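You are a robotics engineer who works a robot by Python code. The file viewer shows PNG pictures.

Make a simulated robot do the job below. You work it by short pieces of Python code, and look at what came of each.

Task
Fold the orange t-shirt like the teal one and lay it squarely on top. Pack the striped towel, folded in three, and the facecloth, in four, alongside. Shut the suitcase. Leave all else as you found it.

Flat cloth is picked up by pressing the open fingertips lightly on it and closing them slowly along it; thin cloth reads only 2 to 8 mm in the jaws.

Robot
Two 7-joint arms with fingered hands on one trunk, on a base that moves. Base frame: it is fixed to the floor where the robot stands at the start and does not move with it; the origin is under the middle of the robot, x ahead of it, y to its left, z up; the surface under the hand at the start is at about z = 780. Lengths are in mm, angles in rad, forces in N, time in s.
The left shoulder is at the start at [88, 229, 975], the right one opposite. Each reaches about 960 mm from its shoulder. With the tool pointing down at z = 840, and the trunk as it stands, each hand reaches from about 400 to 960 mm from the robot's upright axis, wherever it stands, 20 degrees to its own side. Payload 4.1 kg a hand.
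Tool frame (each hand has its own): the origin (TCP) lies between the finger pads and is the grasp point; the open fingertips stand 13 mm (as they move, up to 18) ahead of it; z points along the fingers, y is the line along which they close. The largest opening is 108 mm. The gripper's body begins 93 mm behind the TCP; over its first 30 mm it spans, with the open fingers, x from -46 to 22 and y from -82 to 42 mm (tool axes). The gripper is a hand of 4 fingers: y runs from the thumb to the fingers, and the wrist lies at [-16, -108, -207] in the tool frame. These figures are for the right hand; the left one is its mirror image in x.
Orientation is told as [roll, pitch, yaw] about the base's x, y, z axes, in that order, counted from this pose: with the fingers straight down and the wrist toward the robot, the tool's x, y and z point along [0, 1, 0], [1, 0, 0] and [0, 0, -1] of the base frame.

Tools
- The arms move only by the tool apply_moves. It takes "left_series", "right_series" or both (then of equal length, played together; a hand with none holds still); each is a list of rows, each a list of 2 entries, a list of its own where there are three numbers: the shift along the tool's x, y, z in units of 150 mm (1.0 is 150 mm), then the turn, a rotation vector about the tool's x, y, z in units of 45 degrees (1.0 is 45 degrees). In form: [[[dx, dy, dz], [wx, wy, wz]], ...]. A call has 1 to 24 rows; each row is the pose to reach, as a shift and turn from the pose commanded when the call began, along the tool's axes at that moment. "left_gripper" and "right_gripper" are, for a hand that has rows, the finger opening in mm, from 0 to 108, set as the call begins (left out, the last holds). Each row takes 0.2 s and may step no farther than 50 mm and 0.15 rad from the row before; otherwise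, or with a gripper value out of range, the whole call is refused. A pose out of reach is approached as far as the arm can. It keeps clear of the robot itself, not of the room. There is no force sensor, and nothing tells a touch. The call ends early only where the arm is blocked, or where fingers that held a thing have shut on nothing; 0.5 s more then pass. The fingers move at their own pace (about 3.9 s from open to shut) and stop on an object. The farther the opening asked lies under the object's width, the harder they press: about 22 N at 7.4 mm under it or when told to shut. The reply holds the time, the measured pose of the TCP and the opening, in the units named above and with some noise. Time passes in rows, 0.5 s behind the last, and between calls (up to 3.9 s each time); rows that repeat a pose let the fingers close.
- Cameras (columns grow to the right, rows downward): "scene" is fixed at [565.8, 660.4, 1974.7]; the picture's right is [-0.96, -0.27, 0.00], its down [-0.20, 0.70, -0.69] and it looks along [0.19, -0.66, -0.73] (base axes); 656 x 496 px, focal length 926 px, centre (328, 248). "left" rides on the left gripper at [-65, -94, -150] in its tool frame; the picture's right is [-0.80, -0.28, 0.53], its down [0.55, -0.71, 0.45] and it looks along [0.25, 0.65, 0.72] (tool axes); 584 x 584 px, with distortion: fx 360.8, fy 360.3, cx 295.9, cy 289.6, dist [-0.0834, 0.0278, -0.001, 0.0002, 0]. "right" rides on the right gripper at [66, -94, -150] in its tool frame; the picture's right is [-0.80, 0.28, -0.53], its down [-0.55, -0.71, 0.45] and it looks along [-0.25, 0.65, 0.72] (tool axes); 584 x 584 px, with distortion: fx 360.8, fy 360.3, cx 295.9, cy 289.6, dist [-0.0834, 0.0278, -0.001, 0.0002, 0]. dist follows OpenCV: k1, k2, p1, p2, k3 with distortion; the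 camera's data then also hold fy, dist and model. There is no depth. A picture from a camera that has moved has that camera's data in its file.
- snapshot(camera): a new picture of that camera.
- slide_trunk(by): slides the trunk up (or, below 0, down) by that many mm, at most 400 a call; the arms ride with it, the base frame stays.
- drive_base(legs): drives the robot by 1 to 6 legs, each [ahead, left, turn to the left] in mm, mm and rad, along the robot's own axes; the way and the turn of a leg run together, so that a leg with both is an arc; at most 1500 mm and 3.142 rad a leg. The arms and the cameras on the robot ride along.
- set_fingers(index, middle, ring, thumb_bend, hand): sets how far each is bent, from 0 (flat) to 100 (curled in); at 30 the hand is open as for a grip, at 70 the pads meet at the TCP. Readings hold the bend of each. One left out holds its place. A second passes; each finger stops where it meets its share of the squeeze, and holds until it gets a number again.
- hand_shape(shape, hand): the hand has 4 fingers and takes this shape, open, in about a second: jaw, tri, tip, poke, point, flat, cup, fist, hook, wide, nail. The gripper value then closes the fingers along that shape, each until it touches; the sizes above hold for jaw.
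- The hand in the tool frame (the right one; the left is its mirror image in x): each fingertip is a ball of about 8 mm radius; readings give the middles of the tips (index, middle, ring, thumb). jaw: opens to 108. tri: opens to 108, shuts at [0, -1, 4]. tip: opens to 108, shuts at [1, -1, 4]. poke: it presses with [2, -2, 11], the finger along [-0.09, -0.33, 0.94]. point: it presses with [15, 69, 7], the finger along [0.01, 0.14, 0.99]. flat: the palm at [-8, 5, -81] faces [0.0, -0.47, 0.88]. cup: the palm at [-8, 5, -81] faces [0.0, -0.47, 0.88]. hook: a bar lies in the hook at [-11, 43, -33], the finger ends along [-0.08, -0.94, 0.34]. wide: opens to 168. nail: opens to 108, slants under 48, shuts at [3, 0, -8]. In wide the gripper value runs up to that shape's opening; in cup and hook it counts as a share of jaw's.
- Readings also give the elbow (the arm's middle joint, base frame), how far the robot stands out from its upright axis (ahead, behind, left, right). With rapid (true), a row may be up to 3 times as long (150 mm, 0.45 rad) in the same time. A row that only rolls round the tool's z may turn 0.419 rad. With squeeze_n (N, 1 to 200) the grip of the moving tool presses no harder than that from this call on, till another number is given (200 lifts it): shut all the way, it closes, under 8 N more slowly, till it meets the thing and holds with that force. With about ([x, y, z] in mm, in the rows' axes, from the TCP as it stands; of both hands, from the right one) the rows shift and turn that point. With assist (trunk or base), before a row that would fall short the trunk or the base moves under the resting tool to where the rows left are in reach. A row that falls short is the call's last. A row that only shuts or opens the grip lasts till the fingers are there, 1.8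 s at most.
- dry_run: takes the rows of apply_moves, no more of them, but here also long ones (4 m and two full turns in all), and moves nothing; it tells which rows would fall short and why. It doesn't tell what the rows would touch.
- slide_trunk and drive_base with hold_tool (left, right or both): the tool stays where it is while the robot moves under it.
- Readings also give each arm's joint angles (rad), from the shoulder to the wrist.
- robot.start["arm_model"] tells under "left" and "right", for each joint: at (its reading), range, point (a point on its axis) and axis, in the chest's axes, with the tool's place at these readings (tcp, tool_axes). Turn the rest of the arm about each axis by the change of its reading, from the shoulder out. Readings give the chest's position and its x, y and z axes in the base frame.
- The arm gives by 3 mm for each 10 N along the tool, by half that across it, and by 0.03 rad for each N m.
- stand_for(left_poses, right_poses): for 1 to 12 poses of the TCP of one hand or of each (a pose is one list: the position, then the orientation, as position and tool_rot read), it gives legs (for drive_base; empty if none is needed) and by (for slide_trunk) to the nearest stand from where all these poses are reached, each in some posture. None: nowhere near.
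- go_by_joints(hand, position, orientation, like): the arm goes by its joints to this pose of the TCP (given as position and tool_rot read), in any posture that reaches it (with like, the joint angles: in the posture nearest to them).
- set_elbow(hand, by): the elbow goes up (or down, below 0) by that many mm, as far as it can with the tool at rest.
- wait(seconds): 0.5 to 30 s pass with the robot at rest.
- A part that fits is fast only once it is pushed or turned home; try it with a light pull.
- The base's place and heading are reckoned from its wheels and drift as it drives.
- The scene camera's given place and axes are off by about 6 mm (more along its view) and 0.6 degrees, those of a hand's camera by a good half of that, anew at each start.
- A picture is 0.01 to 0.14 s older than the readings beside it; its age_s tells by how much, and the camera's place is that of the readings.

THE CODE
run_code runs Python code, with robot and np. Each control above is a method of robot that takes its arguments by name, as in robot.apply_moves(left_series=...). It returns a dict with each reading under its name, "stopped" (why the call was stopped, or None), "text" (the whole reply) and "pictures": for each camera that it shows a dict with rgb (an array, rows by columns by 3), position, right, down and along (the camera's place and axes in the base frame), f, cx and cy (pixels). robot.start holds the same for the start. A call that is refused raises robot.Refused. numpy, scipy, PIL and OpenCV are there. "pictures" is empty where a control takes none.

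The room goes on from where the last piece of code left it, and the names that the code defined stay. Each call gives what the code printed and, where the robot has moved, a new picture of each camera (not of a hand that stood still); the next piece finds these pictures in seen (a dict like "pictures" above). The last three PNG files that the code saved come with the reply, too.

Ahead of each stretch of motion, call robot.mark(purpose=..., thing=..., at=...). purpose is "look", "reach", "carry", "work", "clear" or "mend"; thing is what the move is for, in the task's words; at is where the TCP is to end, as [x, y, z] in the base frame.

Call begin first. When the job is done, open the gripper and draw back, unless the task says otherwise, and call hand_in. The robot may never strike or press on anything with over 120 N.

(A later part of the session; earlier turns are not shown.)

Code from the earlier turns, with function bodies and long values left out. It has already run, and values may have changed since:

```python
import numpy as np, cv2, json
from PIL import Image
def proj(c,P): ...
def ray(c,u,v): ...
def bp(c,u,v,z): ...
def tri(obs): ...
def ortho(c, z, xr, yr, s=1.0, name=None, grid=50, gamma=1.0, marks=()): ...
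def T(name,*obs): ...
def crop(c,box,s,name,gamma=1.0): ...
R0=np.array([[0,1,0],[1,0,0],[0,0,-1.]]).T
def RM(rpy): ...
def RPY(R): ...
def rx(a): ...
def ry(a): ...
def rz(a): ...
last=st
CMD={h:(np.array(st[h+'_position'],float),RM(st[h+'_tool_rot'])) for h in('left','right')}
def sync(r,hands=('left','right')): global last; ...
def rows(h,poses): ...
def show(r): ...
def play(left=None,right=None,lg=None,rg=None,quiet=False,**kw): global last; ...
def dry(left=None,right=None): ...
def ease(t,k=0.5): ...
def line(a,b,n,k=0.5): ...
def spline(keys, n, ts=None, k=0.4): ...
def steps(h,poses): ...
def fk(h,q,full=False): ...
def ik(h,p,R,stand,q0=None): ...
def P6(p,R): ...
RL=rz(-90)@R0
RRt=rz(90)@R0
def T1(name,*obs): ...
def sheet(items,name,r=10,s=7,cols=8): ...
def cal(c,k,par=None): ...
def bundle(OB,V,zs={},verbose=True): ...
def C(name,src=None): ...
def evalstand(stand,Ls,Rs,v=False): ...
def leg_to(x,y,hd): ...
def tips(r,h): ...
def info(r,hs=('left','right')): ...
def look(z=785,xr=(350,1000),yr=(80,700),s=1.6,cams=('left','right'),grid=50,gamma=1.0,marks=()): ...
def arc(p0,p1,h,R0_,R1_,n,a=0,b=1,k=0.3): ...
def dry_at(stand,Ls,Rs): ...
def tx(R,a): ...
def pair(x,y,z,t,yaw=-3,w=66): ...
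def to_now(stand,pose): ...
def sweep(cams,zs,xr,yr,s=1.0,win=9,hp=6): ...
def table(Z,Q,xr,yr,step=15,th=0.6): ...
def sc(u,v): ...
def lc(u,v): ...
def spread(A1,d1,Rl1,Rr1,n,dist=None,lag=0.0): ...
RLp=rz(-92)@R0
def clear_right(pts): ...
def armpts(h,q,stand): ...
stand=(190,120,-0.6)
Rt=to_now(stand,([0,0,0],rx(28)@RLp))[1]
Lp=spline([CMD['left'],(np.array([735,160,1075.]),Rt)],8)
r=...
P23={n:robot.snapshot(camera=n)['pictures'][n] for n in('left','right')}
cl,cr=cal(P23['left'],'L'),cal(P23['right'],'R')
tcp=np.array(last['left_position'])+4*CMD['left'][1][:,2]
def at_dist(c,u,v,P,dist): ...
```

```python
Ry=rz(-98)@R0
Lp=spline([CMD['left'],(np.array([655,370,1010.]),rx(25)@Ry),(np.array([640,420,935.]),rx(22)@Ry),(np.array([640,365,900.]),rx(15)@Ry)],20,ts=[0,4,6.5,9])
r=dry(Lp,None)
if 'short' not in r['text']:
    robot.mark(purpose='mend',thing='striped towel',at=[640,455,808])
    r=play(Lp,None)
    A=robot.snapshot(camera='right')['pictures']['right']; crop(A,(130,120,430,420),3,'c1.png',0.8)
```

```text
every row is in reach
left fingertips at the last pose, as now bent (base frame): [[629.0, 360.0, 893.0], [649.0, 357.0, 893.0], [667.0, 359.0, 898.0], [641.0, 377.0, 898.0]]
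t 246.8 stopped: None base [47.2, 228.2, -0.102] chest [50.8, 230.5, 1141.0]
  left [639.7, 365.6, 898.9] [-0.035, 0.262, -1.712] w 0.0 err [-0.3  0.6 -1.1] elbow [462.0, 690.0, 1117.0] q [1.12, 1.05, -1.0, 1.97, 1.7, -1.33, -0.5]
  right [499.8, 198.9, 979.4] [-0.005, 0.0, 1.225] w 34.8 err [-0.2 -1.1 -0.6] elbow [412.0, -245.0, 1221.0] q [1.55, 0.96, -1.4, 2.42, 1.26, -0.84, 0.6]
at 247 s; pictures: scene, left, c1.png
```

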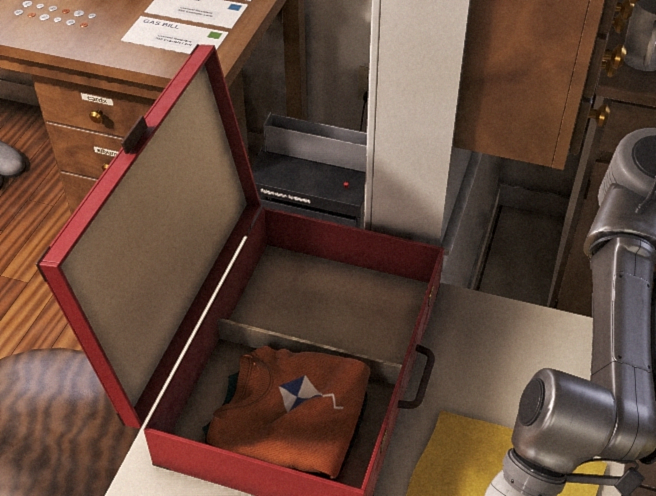

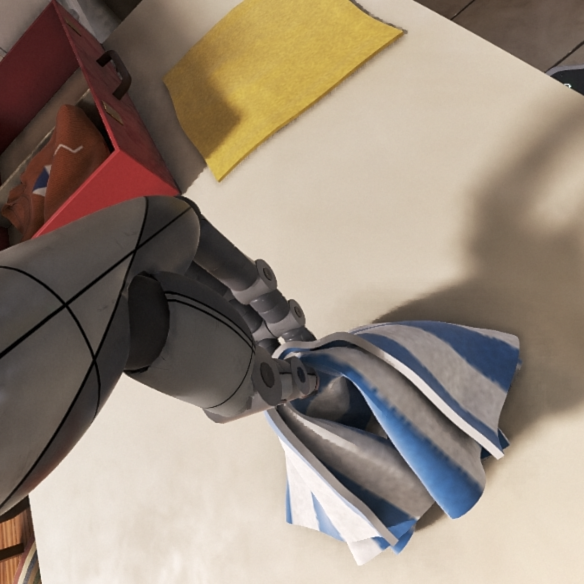

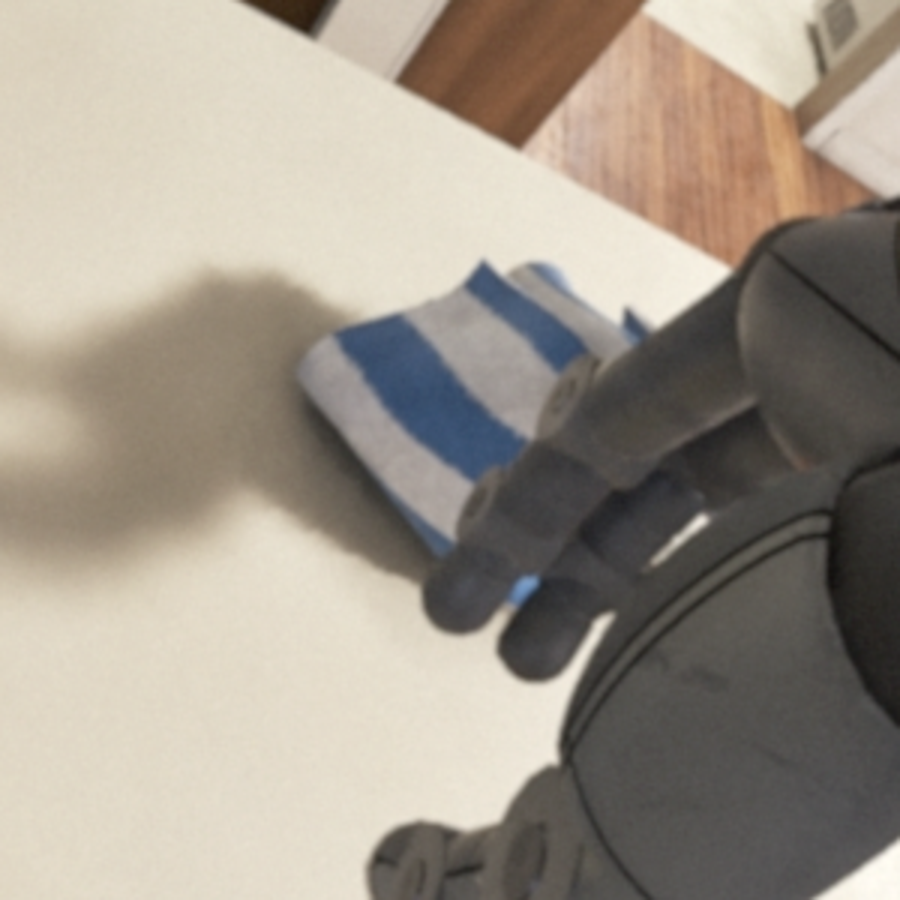

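```python
RLv=rz(-25)@ry(25)@R0
Lp=spline([CMD['left'],(np.array([642,400,955.]),rx(22)@Ry),(np.array([690,335,1000.]),RLv)],14,ts=[0,1,4])
RRg=ry(-35)@rz(70)@R0
Rp=spline([CMD['right'],(np.array([500,262,1005.]),RRg)],14)
print(steps('left',Lp),steps('right',Rp))
r=dry(Lp,Rp)
if 'short' not in r['text']:
    robot.mark(purpose='mend',thing='striped towel',at=[690,335,1000])
    r=play(Lp,Rp,rg=56)
```

```text
(np.float64(18.5), 0.147) (np.float64(5.8), 0.053)
every row is in reach
left fingertips at the last pose, as now bent (base frame): [[692.0, 325.0, 991.0], [699.0, 342.0, 992.0], [703.0, 359.0, 998.0], [680.0, 339.0, 1000.0]]
right fingertips at the last pose, as now bent (base frame): [[504.0, 288.0, 1001.0], [518.0, 283.0, 1010.0], [529.0, 277.0, 1024.0], [496.0, 237.0, 998.0]]
t 251.4 stopped: None base [47.2, 228.2, -0.104] chest [51.0, 230.8, 1140.1]
  left [690.5, 335.2, 998.8] [0.003, 0.438, -0.44] w 0.0 err [ 0.5  0.2 -1.2] elbow [497.0, 639.0, 1185.0] q [1.4, 0.98, -1.1, 1.86, 1.51, -1.54, 0.83]
  right [500.1, 261.5, 1003.6] [-0.581, -0.197, 1.285] w 54.5 err [ 0.1 -0.5 -1.4] elbow [427.0, -111.0, 1362.0] q [2.07, 0.7, -2.09, 2.52, 0.08, -0.96, 1.53]
at 251 s; pictures: scene, right, left
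```

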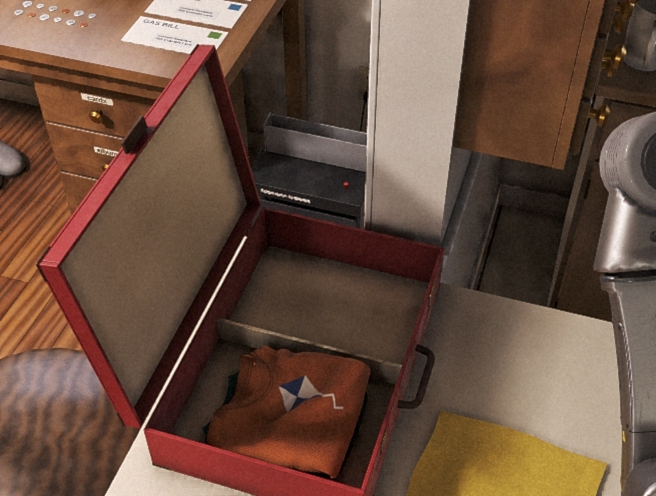

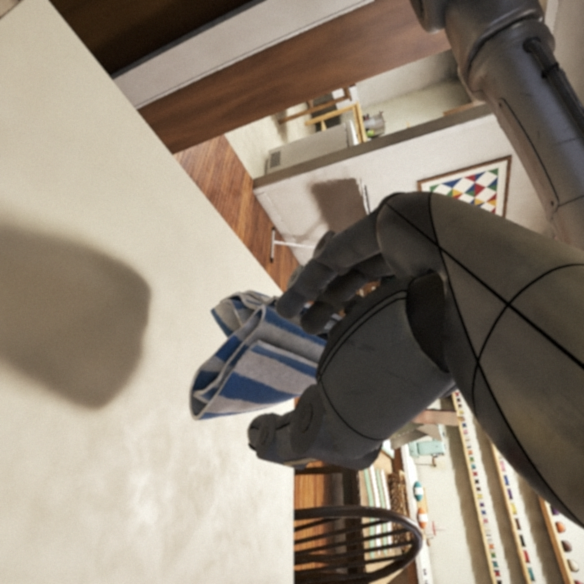

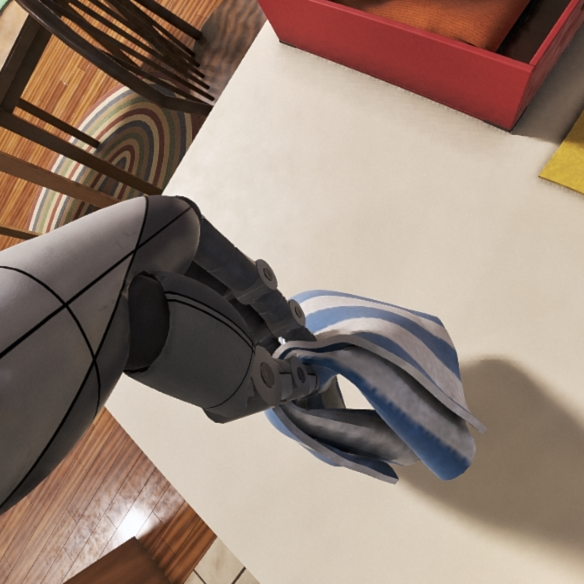

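```python
P24={n:robot.snapshot(camera=n)['pictures'][n] for n in('left','right')}
cl,cr=cal(P24['left'],'L'),cal(P24['right'],'R')
crop(P24['left'],(250,270,510,500),4.4,'c1.png',0.7); crop(P24['right'],(170,270,350,440),6,'c2.png',0.55)
T1('near bottom corner',(cl,438,318),(cr,193,416))
T1('near flap corner',(cl,485,430),(cr,268,306))
tcp=np.array(last['left_position'])+4*CMD['left'][1][:,2]
for n,(u,v),dd in(('near flap corner',(485,430),132),('near fold corner',(447,479),130),('near fold 2',(473,455),130),('far fold corner',(412,464),130),('far flap corner',(397,482),132),('near edge mid',(420,385),70),('near fold mid',(385,420),70),('far fold mid',(350,425),85)):
    print(n,at_dist(cl,u,v,tcp,dd))
```

```text
near bottom corner [645. 274. 839.] [2.1 2.1]
near flap corner [583. 330. 951.] [16.1 16.1]
near flap corner [array([ 626.,  293., 1103.]), array([584., 320., 917.])]
near fold corner [array([ 627.,  304., 1105.]), array([585., 360., 920.])]
near fold 2 [array([ 625.,  298., 1102.]), array([582., 337., 922.])]
far fold corner [array([ 633.,  304., 1108.]), array([605., 371., 902.])]
far flap corner [array([ 634.,  307., 1112.]), array([607., 387., 906.])]
near edge mid [array([ 636.,  304., 1027.]), array([633., 313., 960.])]
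near fold mid [array([ 640.,  319., 1042.]), array([638., 344., 948.])]
far fold mid [array([ 647.,  320., 1067.]), array([654., 368., 925.])]
at 253 s; pictures: c1.png, c2.png
```

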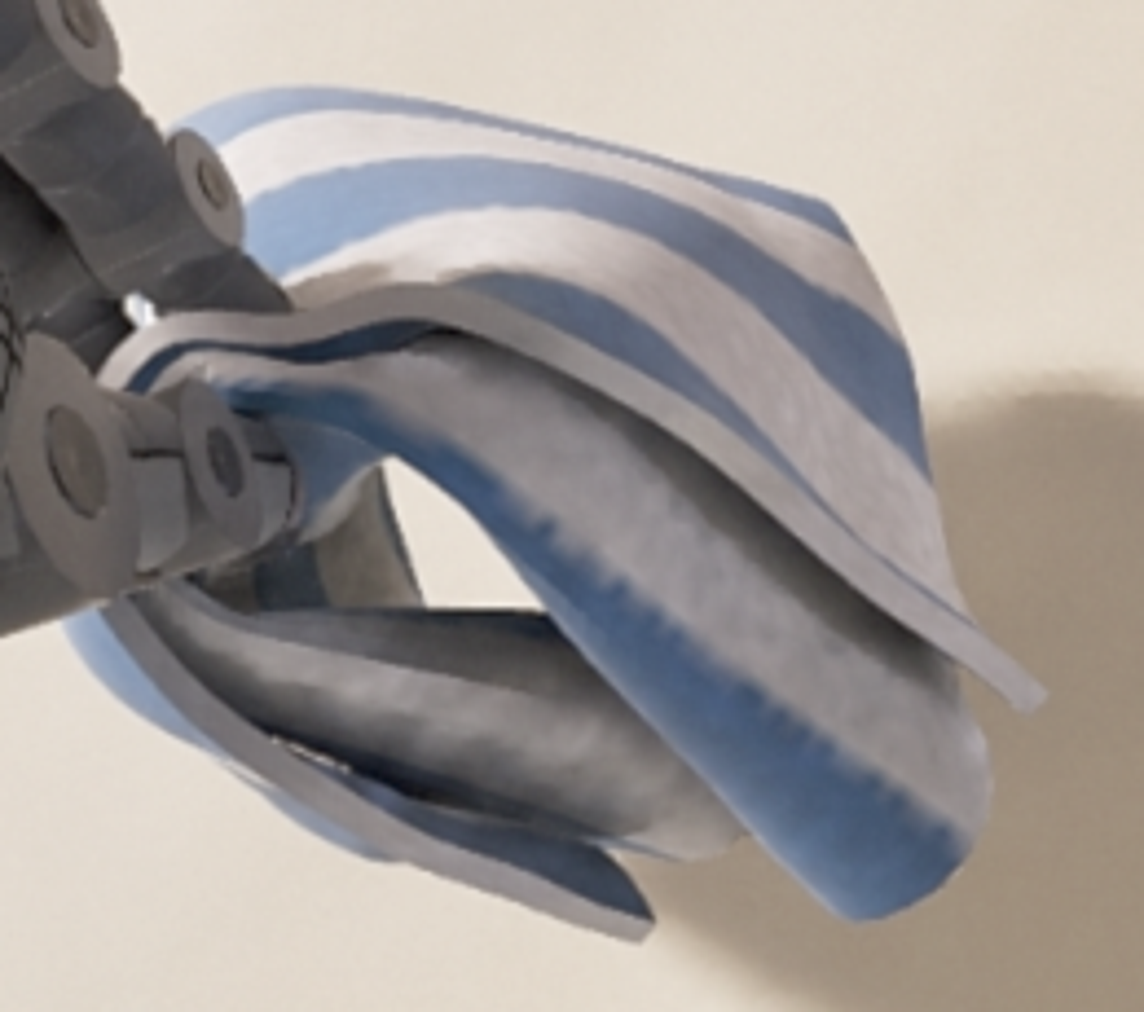

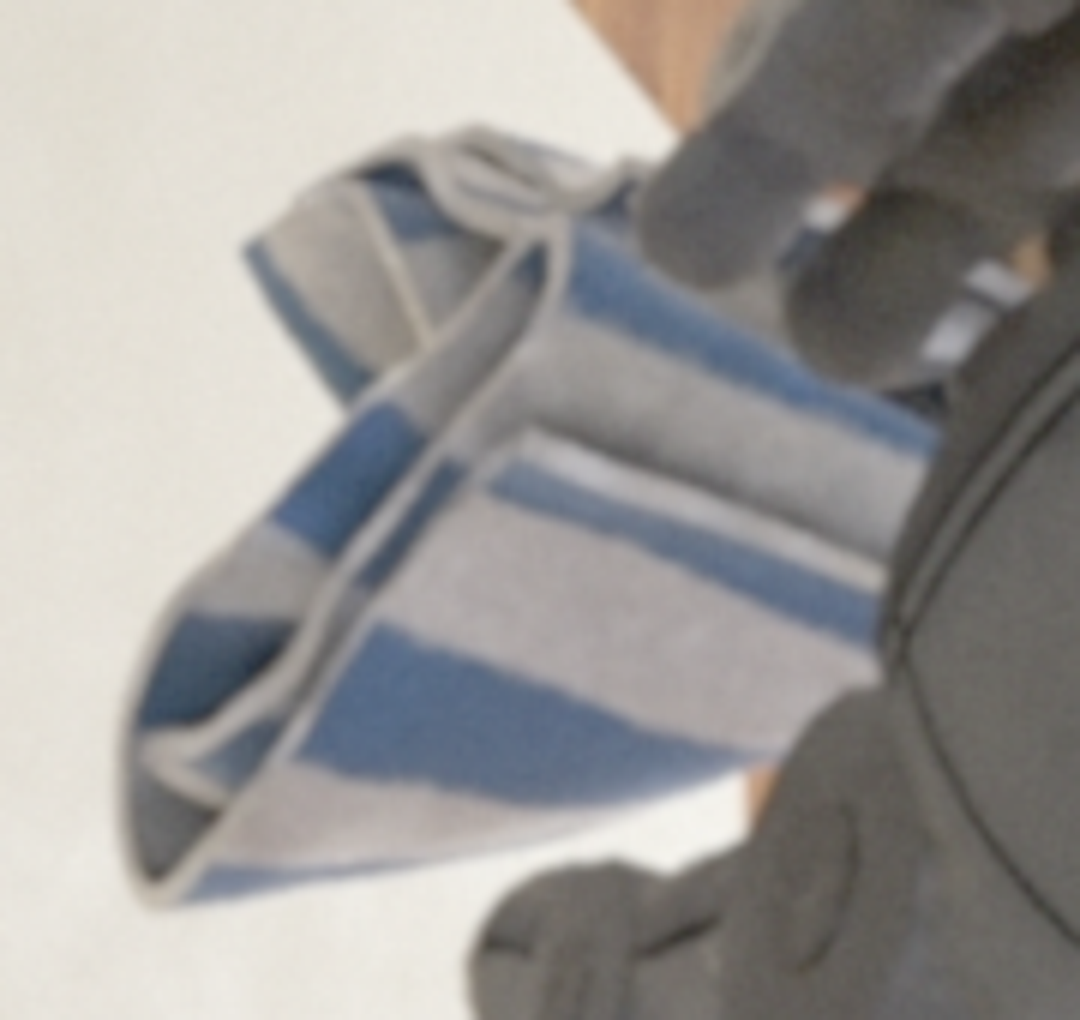

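```python
def rc(u,v): return (cr,170+u/6-0.4,270+v/6-0.4)
def lc(u,v): return (cl,250+u/4.4-0.4,270+v/4.4-0.4)
Fc=T1('flap corner',lc(1036,703),rc(525,435))
Kc=T1('fold corner',lc(880,918),rc(548,225))
Bc=T1('bottom',lc(830,205),rc(170,900))
T1('flap b/w',lc(965,615),rc(480,480))
T1('flap w/b',lc(930,490),rc(372,622))
T1('flap b/w2',lc(905,345),rc(292,765))
T1('far flap corner',lc(648,930),rc(632,165))
T1('far fold corner',lc(700,858),rc(465,130))
for t in(1,2): print(at_dist(cr,*rc(880,575)[1:],Fc,50),at_dist(cr,*rc(930,435)[1:],Kc,55)); break
print(last['right_position'],last['right_joint angles'])
```

```text
flap corner [588. 317. 939.] [0.9 0.9]
fold corner [589. 352. 941.] [0.1 0.1]
bottom [646. 272. 845.] [0.8 0.8]
flap b/w [599. 315. 926.] [2. 2.]
flap w/b [610. 303. 903.] [0.4 0.4]
flap b/w2 [623. 286. 882.] [0.1 0.1]
far flap corner [612. 373. 944.] [0.9 0.9]
far fold corner [605. 375. 916.] [7. 7.]
None None
[500.1, 261.5, 1003.6] [2.073, 0.698, -2.091, 2.517, 0.082, -0.965, 1.532]
at 253 s; pictures: none, as the robot has not moved
```

```python
nrm=np.array([0.36,0.83,-0.42]); nrm/=np.linalg.norm(nrm)
zz=np.array([0.87,-0.45,-0.15]); zz-=nrm*(zz@nrm); zz/=np.linalg.norm(zz)
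Rg=np.stack([np.cross(nrm,zz),nrm,zz],1); g=np.array([617,322,927.])
print(RPY(Rg))
Rp=spline([CMD['right'],(g-65*zz,Rg),(g,Rg)],14,ts=[0,2,3.2],k=0.5)
print(steps('right',Rp))
r=dry(None,Rp)
if 'short' not in r['text']:
    robot.mark(purpose='mend',thing='striped towel',at=g.tolist())
    r=play(None,Rp,rg=48); info(r,['right'])
    A=robot.snapshot(camera='left')['pictures']['left']; crop(A,(250,270,584,584),3.4,'c1.png',0.7)
```

```text
[-1.4044042   0.43463031  1.16155043]
(np.float64(19.0), 0.149)
right hand would fall short: row 6 (row 6: the arm would meet the robot's body; short by 17.0 mm and 0.14 rad; another posture of the arm reaches the last pose; with assist the robot looks for a place from which the rows are in reach)
right fingertips at the last pose, as now bent (base frame): [[632.0, 346.0, 904.0], [637.0, 352.0, 920.0], [639.0, 361.0, 936.0], [608.0, 292.0, 944.0]]
at 253 s; pictures: scene
```

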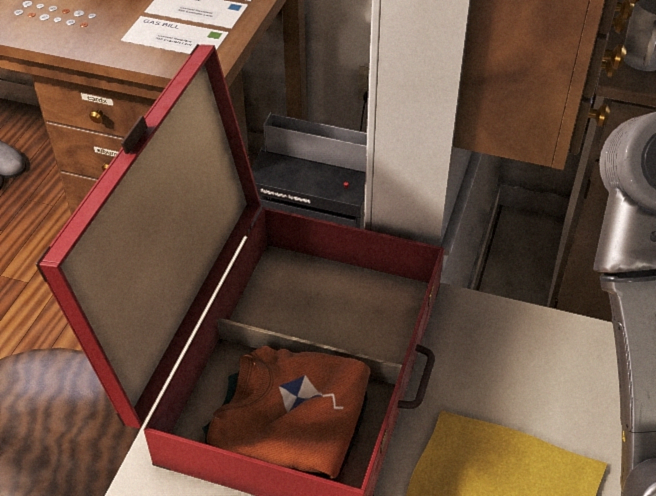

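```python
for sh in([70,-30,40],[90,-60,50],[60,-60,20],[110,-40,50]):
    sh=np.array(sh,float); g2=g+sh
    Rp=spline([CMD['right'],(g2-65*zz,Rg),(g2,Rg)],16,ts=[0,2.2,3.2],k=0.5)
    Lp=line(CMD['left'],(CMD['left'][0]+sh,CMD['left'][1]),9); Lp+=[Lp[-1]]*7
    t=robot.dry_run(left_series=rows('left',Lp),right_series=rows('right',Rp))['text']; print(sh,steps('right',Rp),t[:160])
    if 'short' not in t: break
if 'short' not in t:
    robot.mark(purpose='mend',thing='striped towel',at=g2.tolist())
    r=play(Lp,Rp,rg=48); info(r,['right'])
    crop(robot.snapshot(camera='left')['pictures']['left'],(250,270,584,584),3.4,'c1.png',0.7)
```

```text
[ 70. -30.  40.] (np.float64(15.9), 0.119) right hand would fall short: row 8 (row 8: the arm would meet the robot's body; short by 16.0 mm and 0.122 rad; another posture of the arm reaches the last pose
[ 90. -60.  50.] (np.float64(17.1), 0.119) right hand would fall short: row 9 (row 9: the arm would meet the robot's body; short by 7.0 mm and 0.052 rad; another posture of the arm reaches the last pose;
[ 60. -60.  20.] (np.float64(15.0), 0.119) right hand would fall short: row 10 (row 10: the arm would meet the robot's body; short by 15.0 mm and 0.122 rad; another posture of the arm reaches the last po
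[110. -40.  50.] (np.float64(19.6), 0.119) right hand would fall short: row 8 (row 8: the arm would meet the robot's body; short by 8.0 mm and 0.052 rad; another posture of the arm reaches the last pose;
at 253 s; pictures: scene
```

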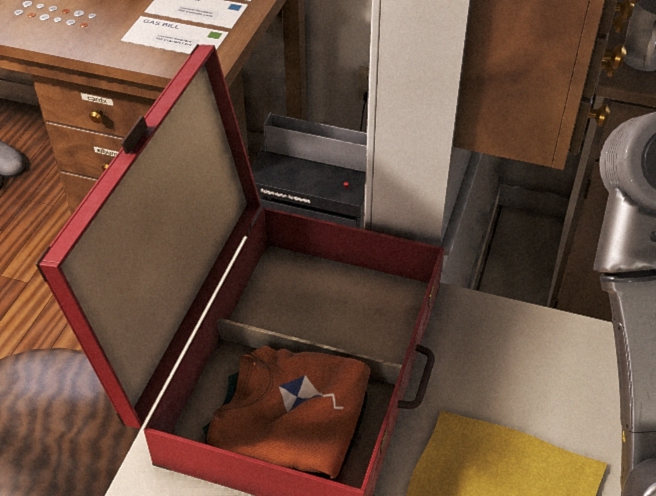

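```python
p0=CMD['left'][0].copy(); ok=False
for ang,sh in((25,[40,-30,30]),(35,[40,-20,30]),(45,[40,0,30]),(35,[80,-60,40])):
    Q=rz(ang); sh=np.array(sh,float); g2=p0+Q@(g-p0)+sh; R2=Q@Rg
    Rp=spline([CMD['right'],(g2-70*R2[:,2],R2),(g2,R2)],17,ts=[0,2.3,3.2],k=0.5)
    Lp=line(CMD['left'],(p0+sh,Q@CMD['left'][1]),9); Lp+=[Lp[-1]]*8
    t=robot.dry_run(left_series=rows('left',Lp),right_series=rows('right',Rp))['text']; print(ang,sh,g2.round(),steps('right',Rp),steps('left',Lp),t[:160])
    if 'short' not in t: ok=True; break
if ok:
    robot.mark(purpose='mend',thing='striped towel',at=g2.tolist())
    r=play(Lp,Rp,rg=48); info(r,['right'])
    crop(robot.snapshot(camera='left')['pictures']['left'],(250,270,584,584),3.4,'c1.png',0.7)
```

```text
25 [ 40. -30.  30.] [669. 262. 957.] (np.float64(14.4), 0.115) (np.float64(8.3), 0.062) every row is in reach
left fingertips at the last pose, as now bent (base frame): [[736.0, 297.0, 1021.0], [736.0, 314.0, 1022.0], [732.0, 332.0, 1028.0], [719.
t 256.5 stopped: None base [47.2, 228.2, -0.104] chest [51.5, 231.0, 1139.8]
  left [730.2, 304.9, 1028.9] [-0.002, 0.435, -0.004] w 0.0 err [ 0.2 -0.1 -1.1] elbow [515.0, 596.0, 1205.0] q [1.5, 0.88, -1.14, 1.68, 1.49, -1.63, 1.21]
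  right [669.4, 262.1, 955.9] [-1.405, 0.438, 1.597] w 48.4 err [ 0.1 -0.3 -1.1] elbow [472.0, -54.0, 1292.0] q [1.93, 0.48, -2.26, 2.06, -0.19, -1.0, 0.68]
right tips [[671.3, 285.6, 935.7], [674.2, 294.8, 950.7], [673.3, 302.6, 966.4], [674.2, 234.2, 970.8]] bend [52.0, 52.0, 52.0, 51.0]
at 257 s; pictures: scene, right, left, c1.png
```

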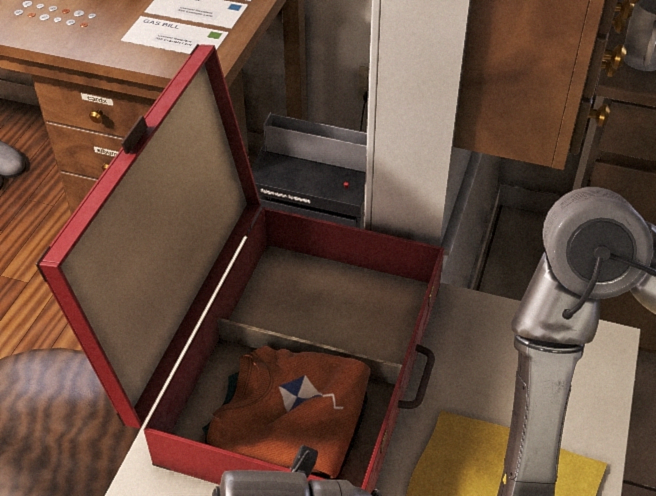

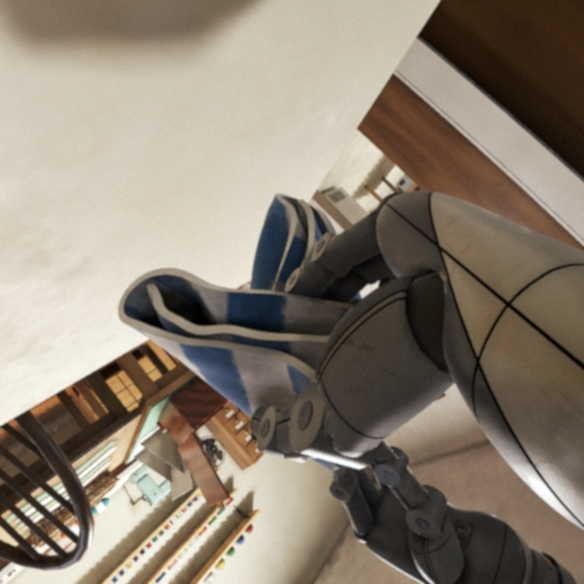

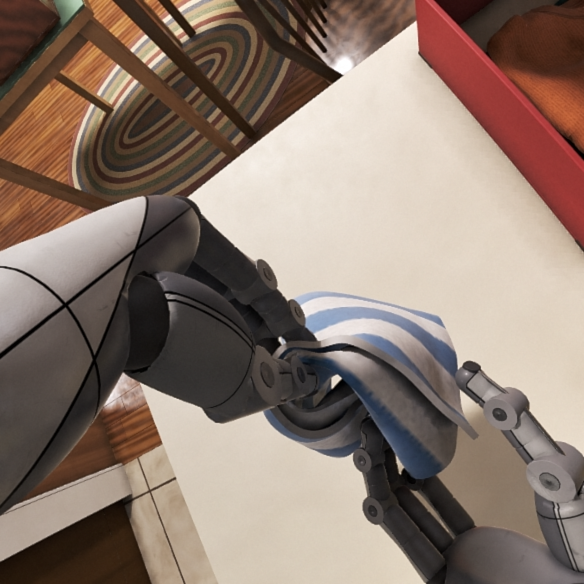

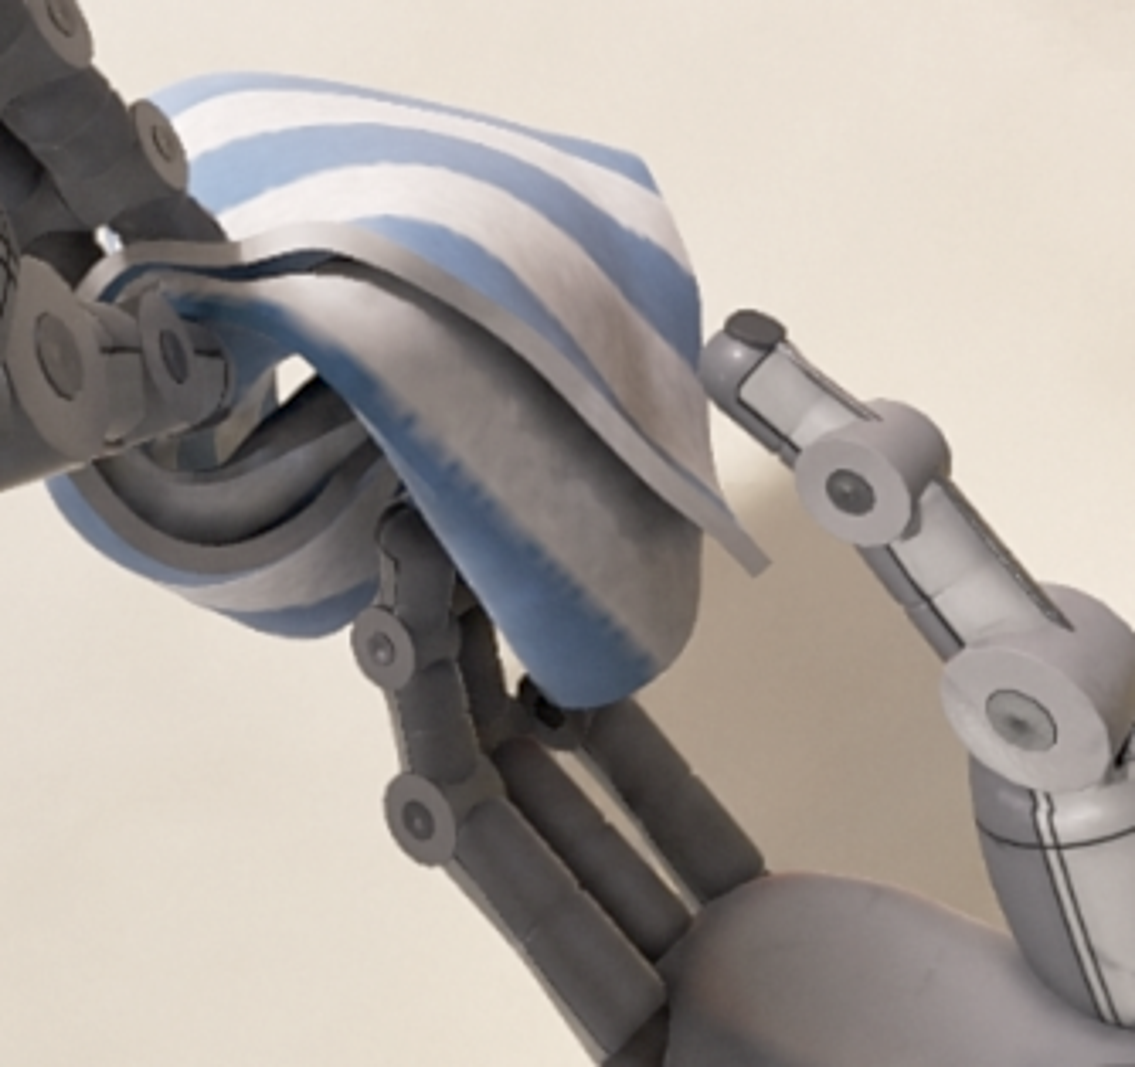

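```python
r=play(None,[CMD['right']]*9,rg=0,squeeze_n=20); info(r,['right'])
d0=CMD['left'][0]-CMD['right'][0]; print(d0,np.linalg.norm(d0))
Rr1=ry(-45)@RRt; Rl1=rx(10)@RL
Lp,Rp=spread([590,330,985],[110,0,18],Rl1,Rr1,18)
Lp=[(p,R) for p,R in Lp]
print(steps('left',Lp),steps('right',Rp))
r=dry(Lp,Rp)
```

```text
t 262.1 stopped: None base [47.2, 228.2, -0.104] chest [51.5, 230.9, 1139.9]
  left [730.3, 304.9, 1028.9] [-0.002, 0.435, -0.004] w 0.0 err [ 0.3 -0.1 -1.1] elbow [515.0, 596.0, 1205.0] q [1.5, 0.88, -1.14, 1.68, 1.49, -1.63, 1.21]
  right [669.7, 262.3, 956.0] [-1.405, 0.438, 1.597] w 0.0 err [ 0.4 -0.1 -1. ] elbow [472.0, -54.0, 1292.0] q [1.93, 0.48, -2.26, 2.06, -0.19, -1.0, 0.68]
right tips [[672.7, 260.9, 943.5], [677.4, 271.5, 961.4], [673.8, 274.4, 980.1], [673.6, 250.1, 961.3]] bend [69.0, 70.0, 71.0, 70.0]
[60.66643105 42.63313434 73.        ] 104.0528711761477
(np.float64(4.8), 0.113) (np.float64(8.9), 0.054)
every row is in reach
left fingertips at the last pose, as now bent (base frame): [[692.0, 322.0, 996.0], [709.0, 323.0, 997.0], [727.0, 328.0, 1002.0], [699.0, 340.0, 1000.0]]
right fingertips at the last pose, as now bent (base frame): [[586.0, 334.0, 973.0], [601.0, 336.0, 987.0], [609.0, 331.0, 1003.0], [593.0, 316.0, 981.0]]
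at 262 s; pictures: scene, right
```

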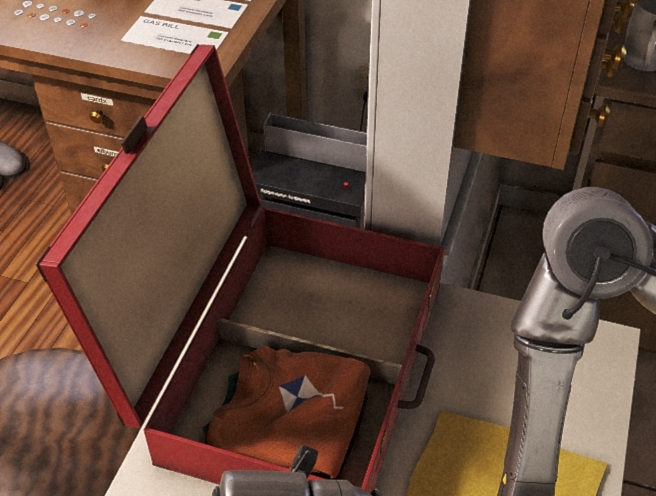

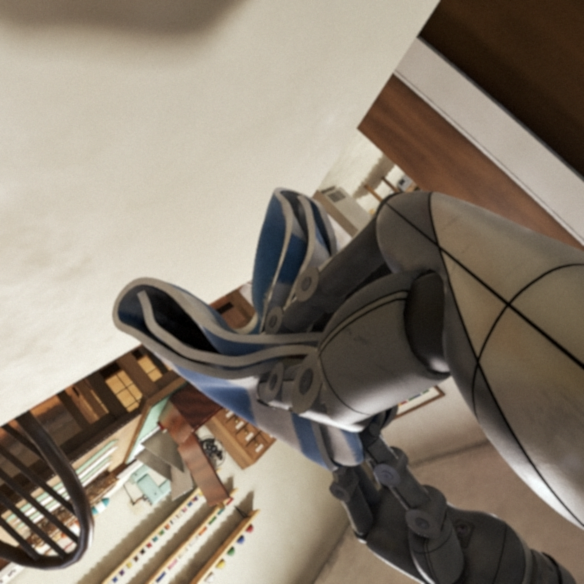

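```python
robot.mark(purpose='mend',thing='striped towel',at=[700,330,1003])
r=play(Lp,Rp)
```

```text
t 266.2 stopped: None base [47.2, 228.2, -0.104] chest [51.3, 231.2, 1140.3]
  left [700.1, 329.8, 1001.6] [0.0, 0.171, -1.572] w 0.0 err [ 0.1 -0.2 -1.4] elbow [489.0, 653.0, 1156.0] q [1.29, 0.98, -0.91, 1.76, 1.79, -1.39, -0.43]
  right [590.0, 329.9, 983.5] [-0.787, 0.0, 1.574] w 0.0 err [ 0.  -0.1 -1.5] elbow [464.0, -77.0, 1307.0] q [1.93, 0.56, -1.94, 2.17, 0.22, -0.75, 0.97]
at 266 s; pictures: scene, right, left
```

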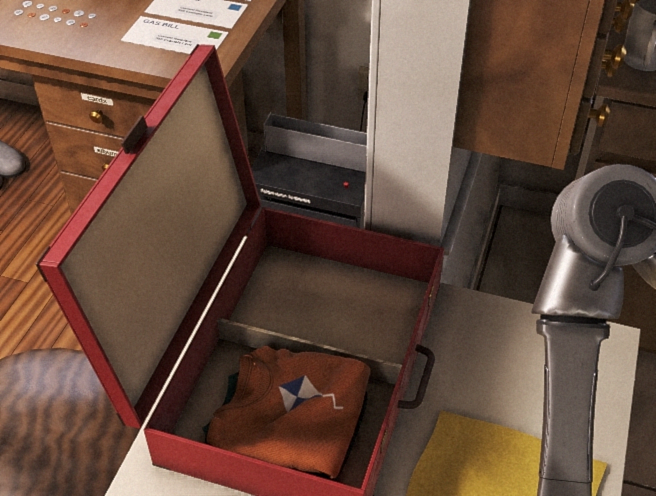

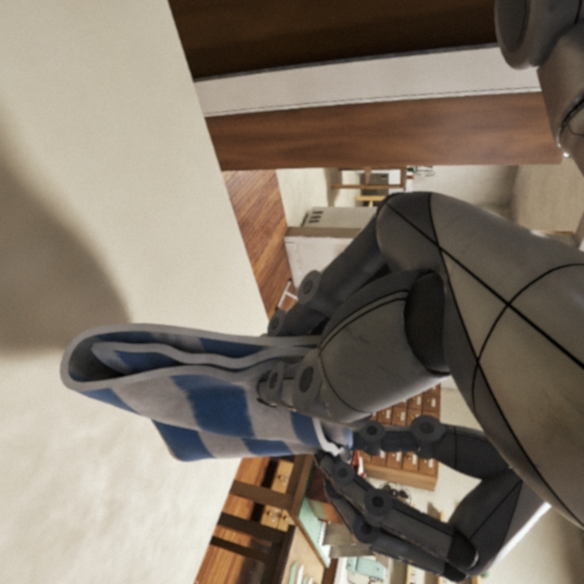

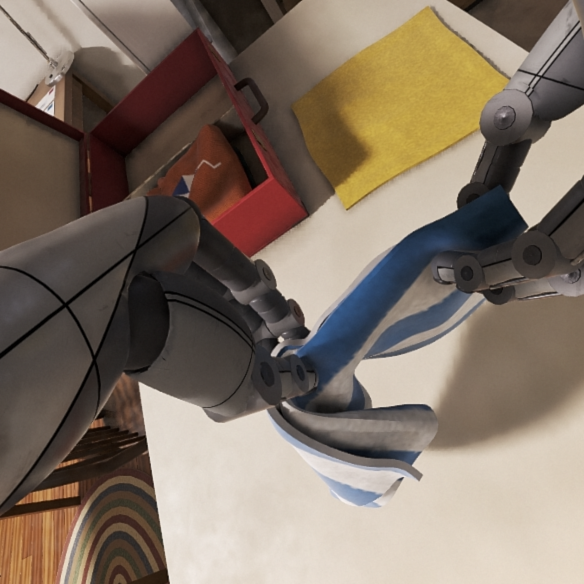

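```python
Lp,Rp=spread([640,320,1060],ry(45)@np.array([110,0,18.]),ry(15)@rz(-105)@R0,ry(-12)@RRt,10)
print(steps('left',Lp),steps('right',Rp),Lp[-1][0])
r=dry(Lp,Rp)
if 'short' not in r['text']:
    robot.mark(purpose='mend',thing='striped towel',at=Lp[-1][0].round().tolist())
    r=play(Lp,Rp)
```

```text
(np.float64(5.1), 0.054) (np.float64(13.5), 0.073) [730.50966799 320.         994.94617613]
every row is in reach
left fingertips at the last pose, as now bent (base frame): [[719.0, 312.0, 992.0], [737.0, 310.0, 988.0], [755.0, 311.0, 988.0], [731.0, 328.0, 991.0]]
right fingertips at the last pose, as now bent (base frame): [[631.0, 325.0, 1052.0], [651.0, 326.0, 1056.0], [667.0, 321.0, 1064.0], [641.0, 306.0, 1055.0]]
t 271.2 stopped: None base [47.2, 228.2, -0.104] chest [51.9, 231.2, 1140.9]
  left [730.7, 319.6, 994.8] [-0.253, -0.066, -1.824] w 0.0 err [ 0.2 -0.4 -0.1] elbow [523.0, 582.0, 1135.0] q [1.31, 0.77, -0.82, 1.21, 2.08, -1.67, -0.85]
  right [640.1, 320.9, 1058.2] [-0.206, 0.0, 1.573] w 0.0 err [ 0.1  0.9 -1.8] elbow [371.0, 44.0, 1451.0] q [2.46, 0.37, -2.48, 1.74, 0.9, 0.48, 1.06]
at 271 s; pictures: scene, right, left
```

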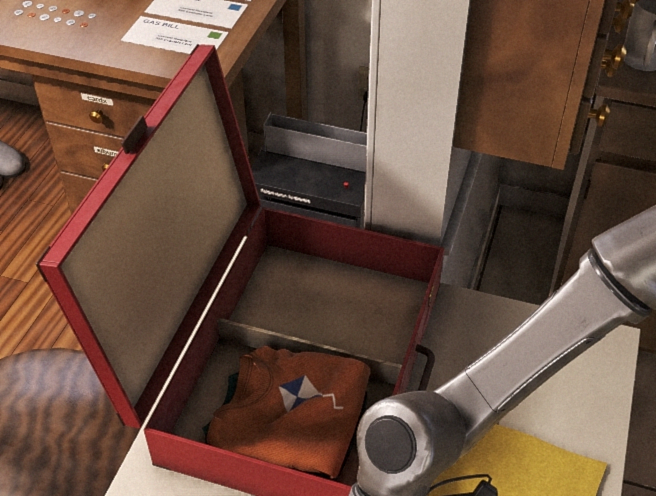

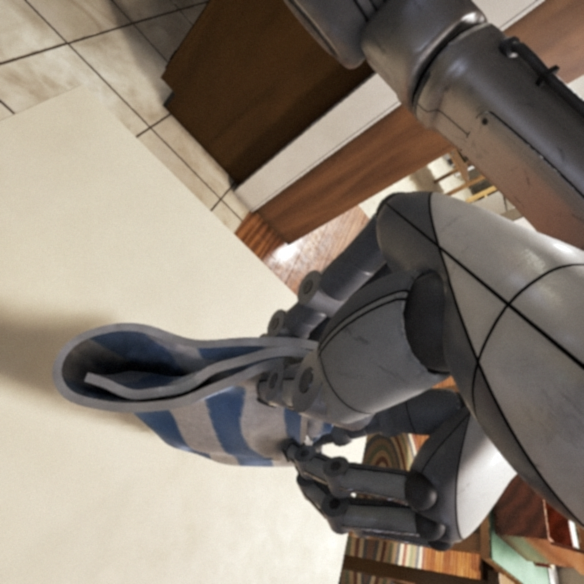

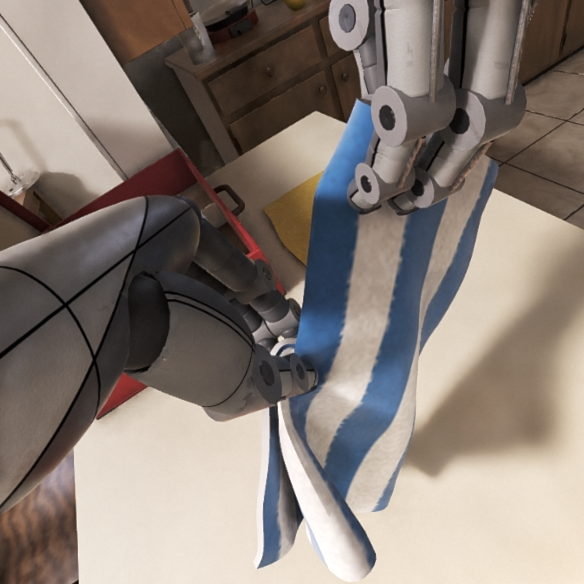

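```python
print(CMD)
ps={c:robot.snapshot(camera=c)['pictures'][c] for c in ['scene','left','right']}
from PIL import Image
for c in ps: Image.fromarray(ps[c]['rgb']).save(f's_{c}.png')
```

```text
{'left': (array([730.50966799, 320.        , 994.94617613]), array([[ 9.33012702e-01, -2.50000000e-01, -2.58819045e-01],
       [-2.58819045e-01, -9.65925826e-01,  1.38777878e-17],
       [-2.50000000e-01,  6.69872981e-02, -9.65925826e-01]])), 'right': (array([ 640.,  320., 1060.]), array([[-9.78147601e-01,  2.17192398e-16,  2.07911691e-01],
       [ 2.22044605e-16,  1.00000000e+00,  2.77333912e-32],
       [-2.07911691e-01,  4.61656692e-17, -9.78147601e-01]]))}
at 273 s; pictures: s_scene.png, s_left.png, s_right.png
```

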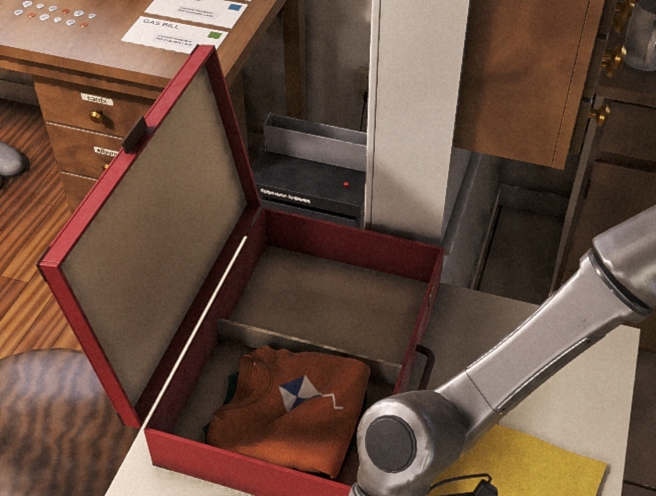

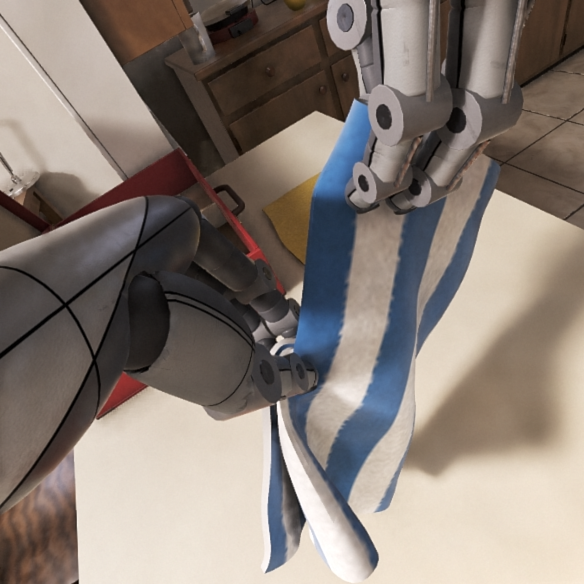

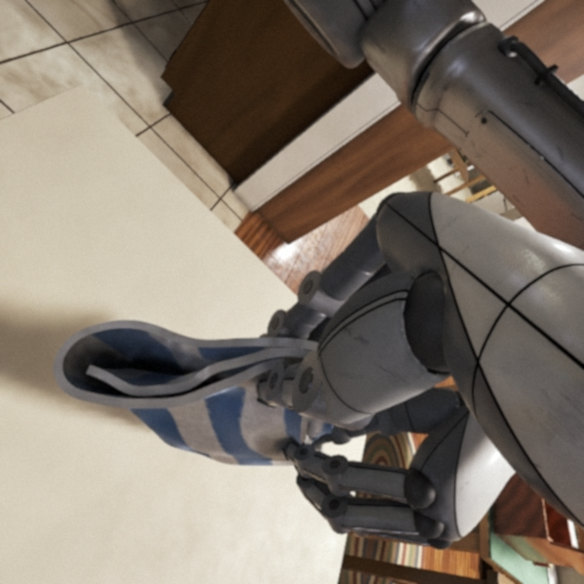

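```python
L0=CMD['left'];Rr0=CMD['right']
def pair(pl,pitch,yaw,roll,Rl,Rr):
    # towel frame: u along the length (pitched down by pitch), up-vector v; right = left - (110 u + 18 v)
    Q=rz(yaw)@rx(-roll)@ry(pitch)
    d=Q@np.array([110,0,18.])
    return (np.array(pl,float),Rl),(np.array(pl,float)-d,Rr)
print(pair(L0[0],45,0,0,L0[1],Rr0[1])[1][0], Rr0[0])
ks=[(L0,Rr0),
    pair((735,330,958),42,0,0,ry(14)@rz(-103)@R0,ry(-13)@RRt),
    pair((690,365,925),20,0,20,rx(-8)@ry(8)@rz(-97)@R0,rx(-8)@ry(-17)@RRt),
    pair((655,410,875),4,0,52,rx(-16)@ry(3)@rz(-92)@R0,rx(-16)@ry(-20)@RRt),
    pair((640,445,812),0,0,84,rx(-20)@RL,rx(-20)@ry(-20)@RRt)]
for k in ks: print(k[0][0].round(),k[1][0].round())
ts=[0,1,2.6,4.2,6]
Lp=spline([k[0] for k in ks],20,ts);Rp=spline([k[1] for k in ks],20,ts)
print(steps('left',Lp),steps('right',Rp))
r=dry(Lp,Rp)
show(last)
```

```text
[ 640.  320. 1060.] [ 640.  320. 1060.]
[731. 320. 995.] [ 640.  320. 1060.]
[735. 330. 958.] [ 641.  330. 1018.]
[690. 365. 925.] [580. 372. 944.]
[655. 410. 875.] [544. 402. 869.]
[640. 445. 812.] [530. 427. 810.]
(np.float64(18.3), 0.043) (np.float64(26.4), 0.035)
every row is in reach
left fingertips at the last pose, as now bent (base frame): [[632.0, 433.0, 810.0], [651.0, 435.0, 811.0], [667.0, 443.0, 812.0], [639.0, 451.0, 806.0]]
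right fingertips at the last pose, as now bent (base frame): [[523.0, 429.0, 800.0], [542.0, 432.0, 805.0], [557.0, 432.0, 817.0], [532.0, 413.0, 810.0]]
t 271.2 stopped: None base [47.2, 228.2, -0.104] chest [51.9, 231.2, 1140.9]
  left [730.7, 319.6, 994.8] [-0.253, -0.066, -1.824] w 0.0 err [ 0.2 -0.4 -0.1] elbow [523.0, 582.0, 1135.0] q [1.31, 0.77, -0.82, 1.21, 2.08, -1.67, -0.85]
  right [640.1, 320.9, 1058.2] [-0.206, 0.0, 1.573] w 0.0 err [ 0.1  0.9 -1.8] elbow [371.0, 44.0, 1451.0] q [2.46, 0.37, -2.48, 1.74, 0.9, 0.48, 1.06]
at 273 s; pictures: scene
```

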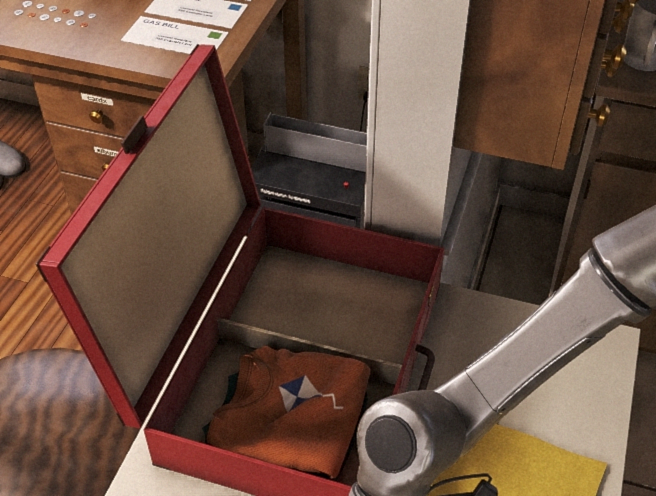

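```python
robot.mark(purpose='mend',thing='striped towel',at=[640,445,812])
r=play(Lp[:11],Rp[:11])
```

```text
t 275.6 stopped: None base [47.2, 228.2, -0.104] chest [50.9, 233.1, 1139.5]
  left [670.2, 387.2, 901.3] [-0.082, -0.216, -1.655] w 0.0 err [-0.6  0.4 -1.4] elbow [425.0, 721.0, 1069.0] q [0.89, 1.08, -0.71, 1.72, 2.07, -1.23, -0.87]
  right [560.3, 388.4, 905.2] [-0.328, 0.209, 1.565] w 0.0 err [ 0.6  0.9 -1.4] elbow [422.9, 95.0, 1370.0] q [2.26, 0.18, -2.2, 1.88, 0.8, -0.17, 1.07]
at 276 s; pictures: scene, right, left
```

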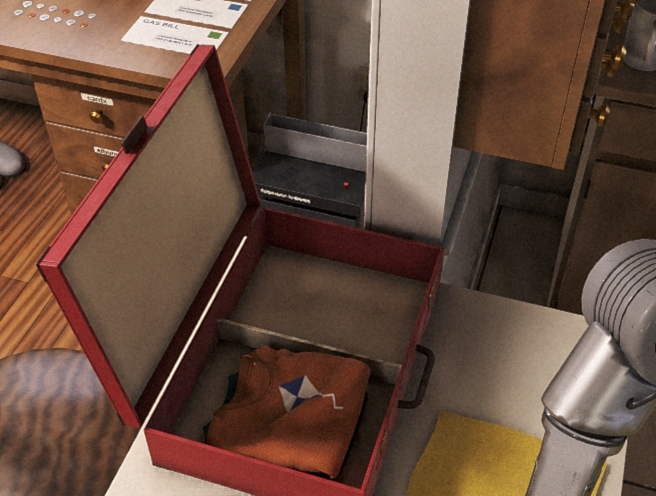

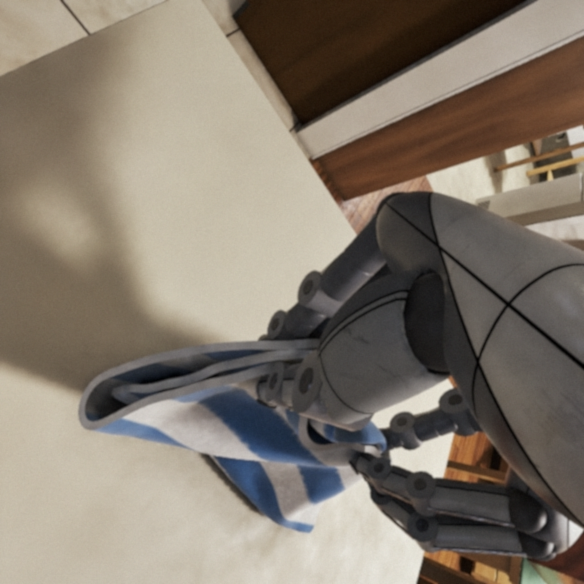

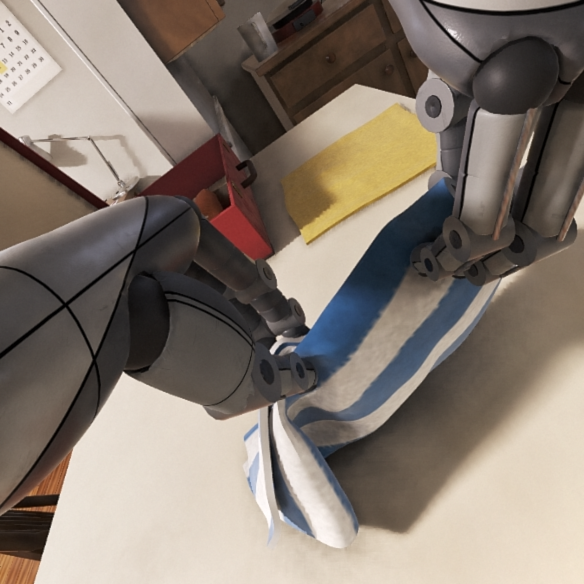

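```python
r=play(Lp[11:],Rp[11:])
o=look(z=790,xr=(400,900),yr=(200,600),s=1.6)
```

```text
t 279.4 stopped: None base [47.2, 228.2, -0.104] chest [50.6, 233.1, 1140.9]
  left [640.1, 445.1, 810.8] [-0.002, -0.351, -1.569] w 0.0 err [ 0.1  0.1 -1.2] elbow [350.0, 767.0, 1027.0] q [0.57, 1.16, -0.62, 1.76, 2.13, -1.02, -1.15]
  right [529.8, 427.4, 808.6] [-0.349, 0.349, 1.567] w 0.0 err [-0.2  0.3 -1.5] elbow [488.0, 69.0, 1151.0] q [1.65, 0.07, -1.7, 1.76, 1.03, -0.97, 0.4]
at 279 s; pictures: scene, right, left, o1.png, o2.png
```

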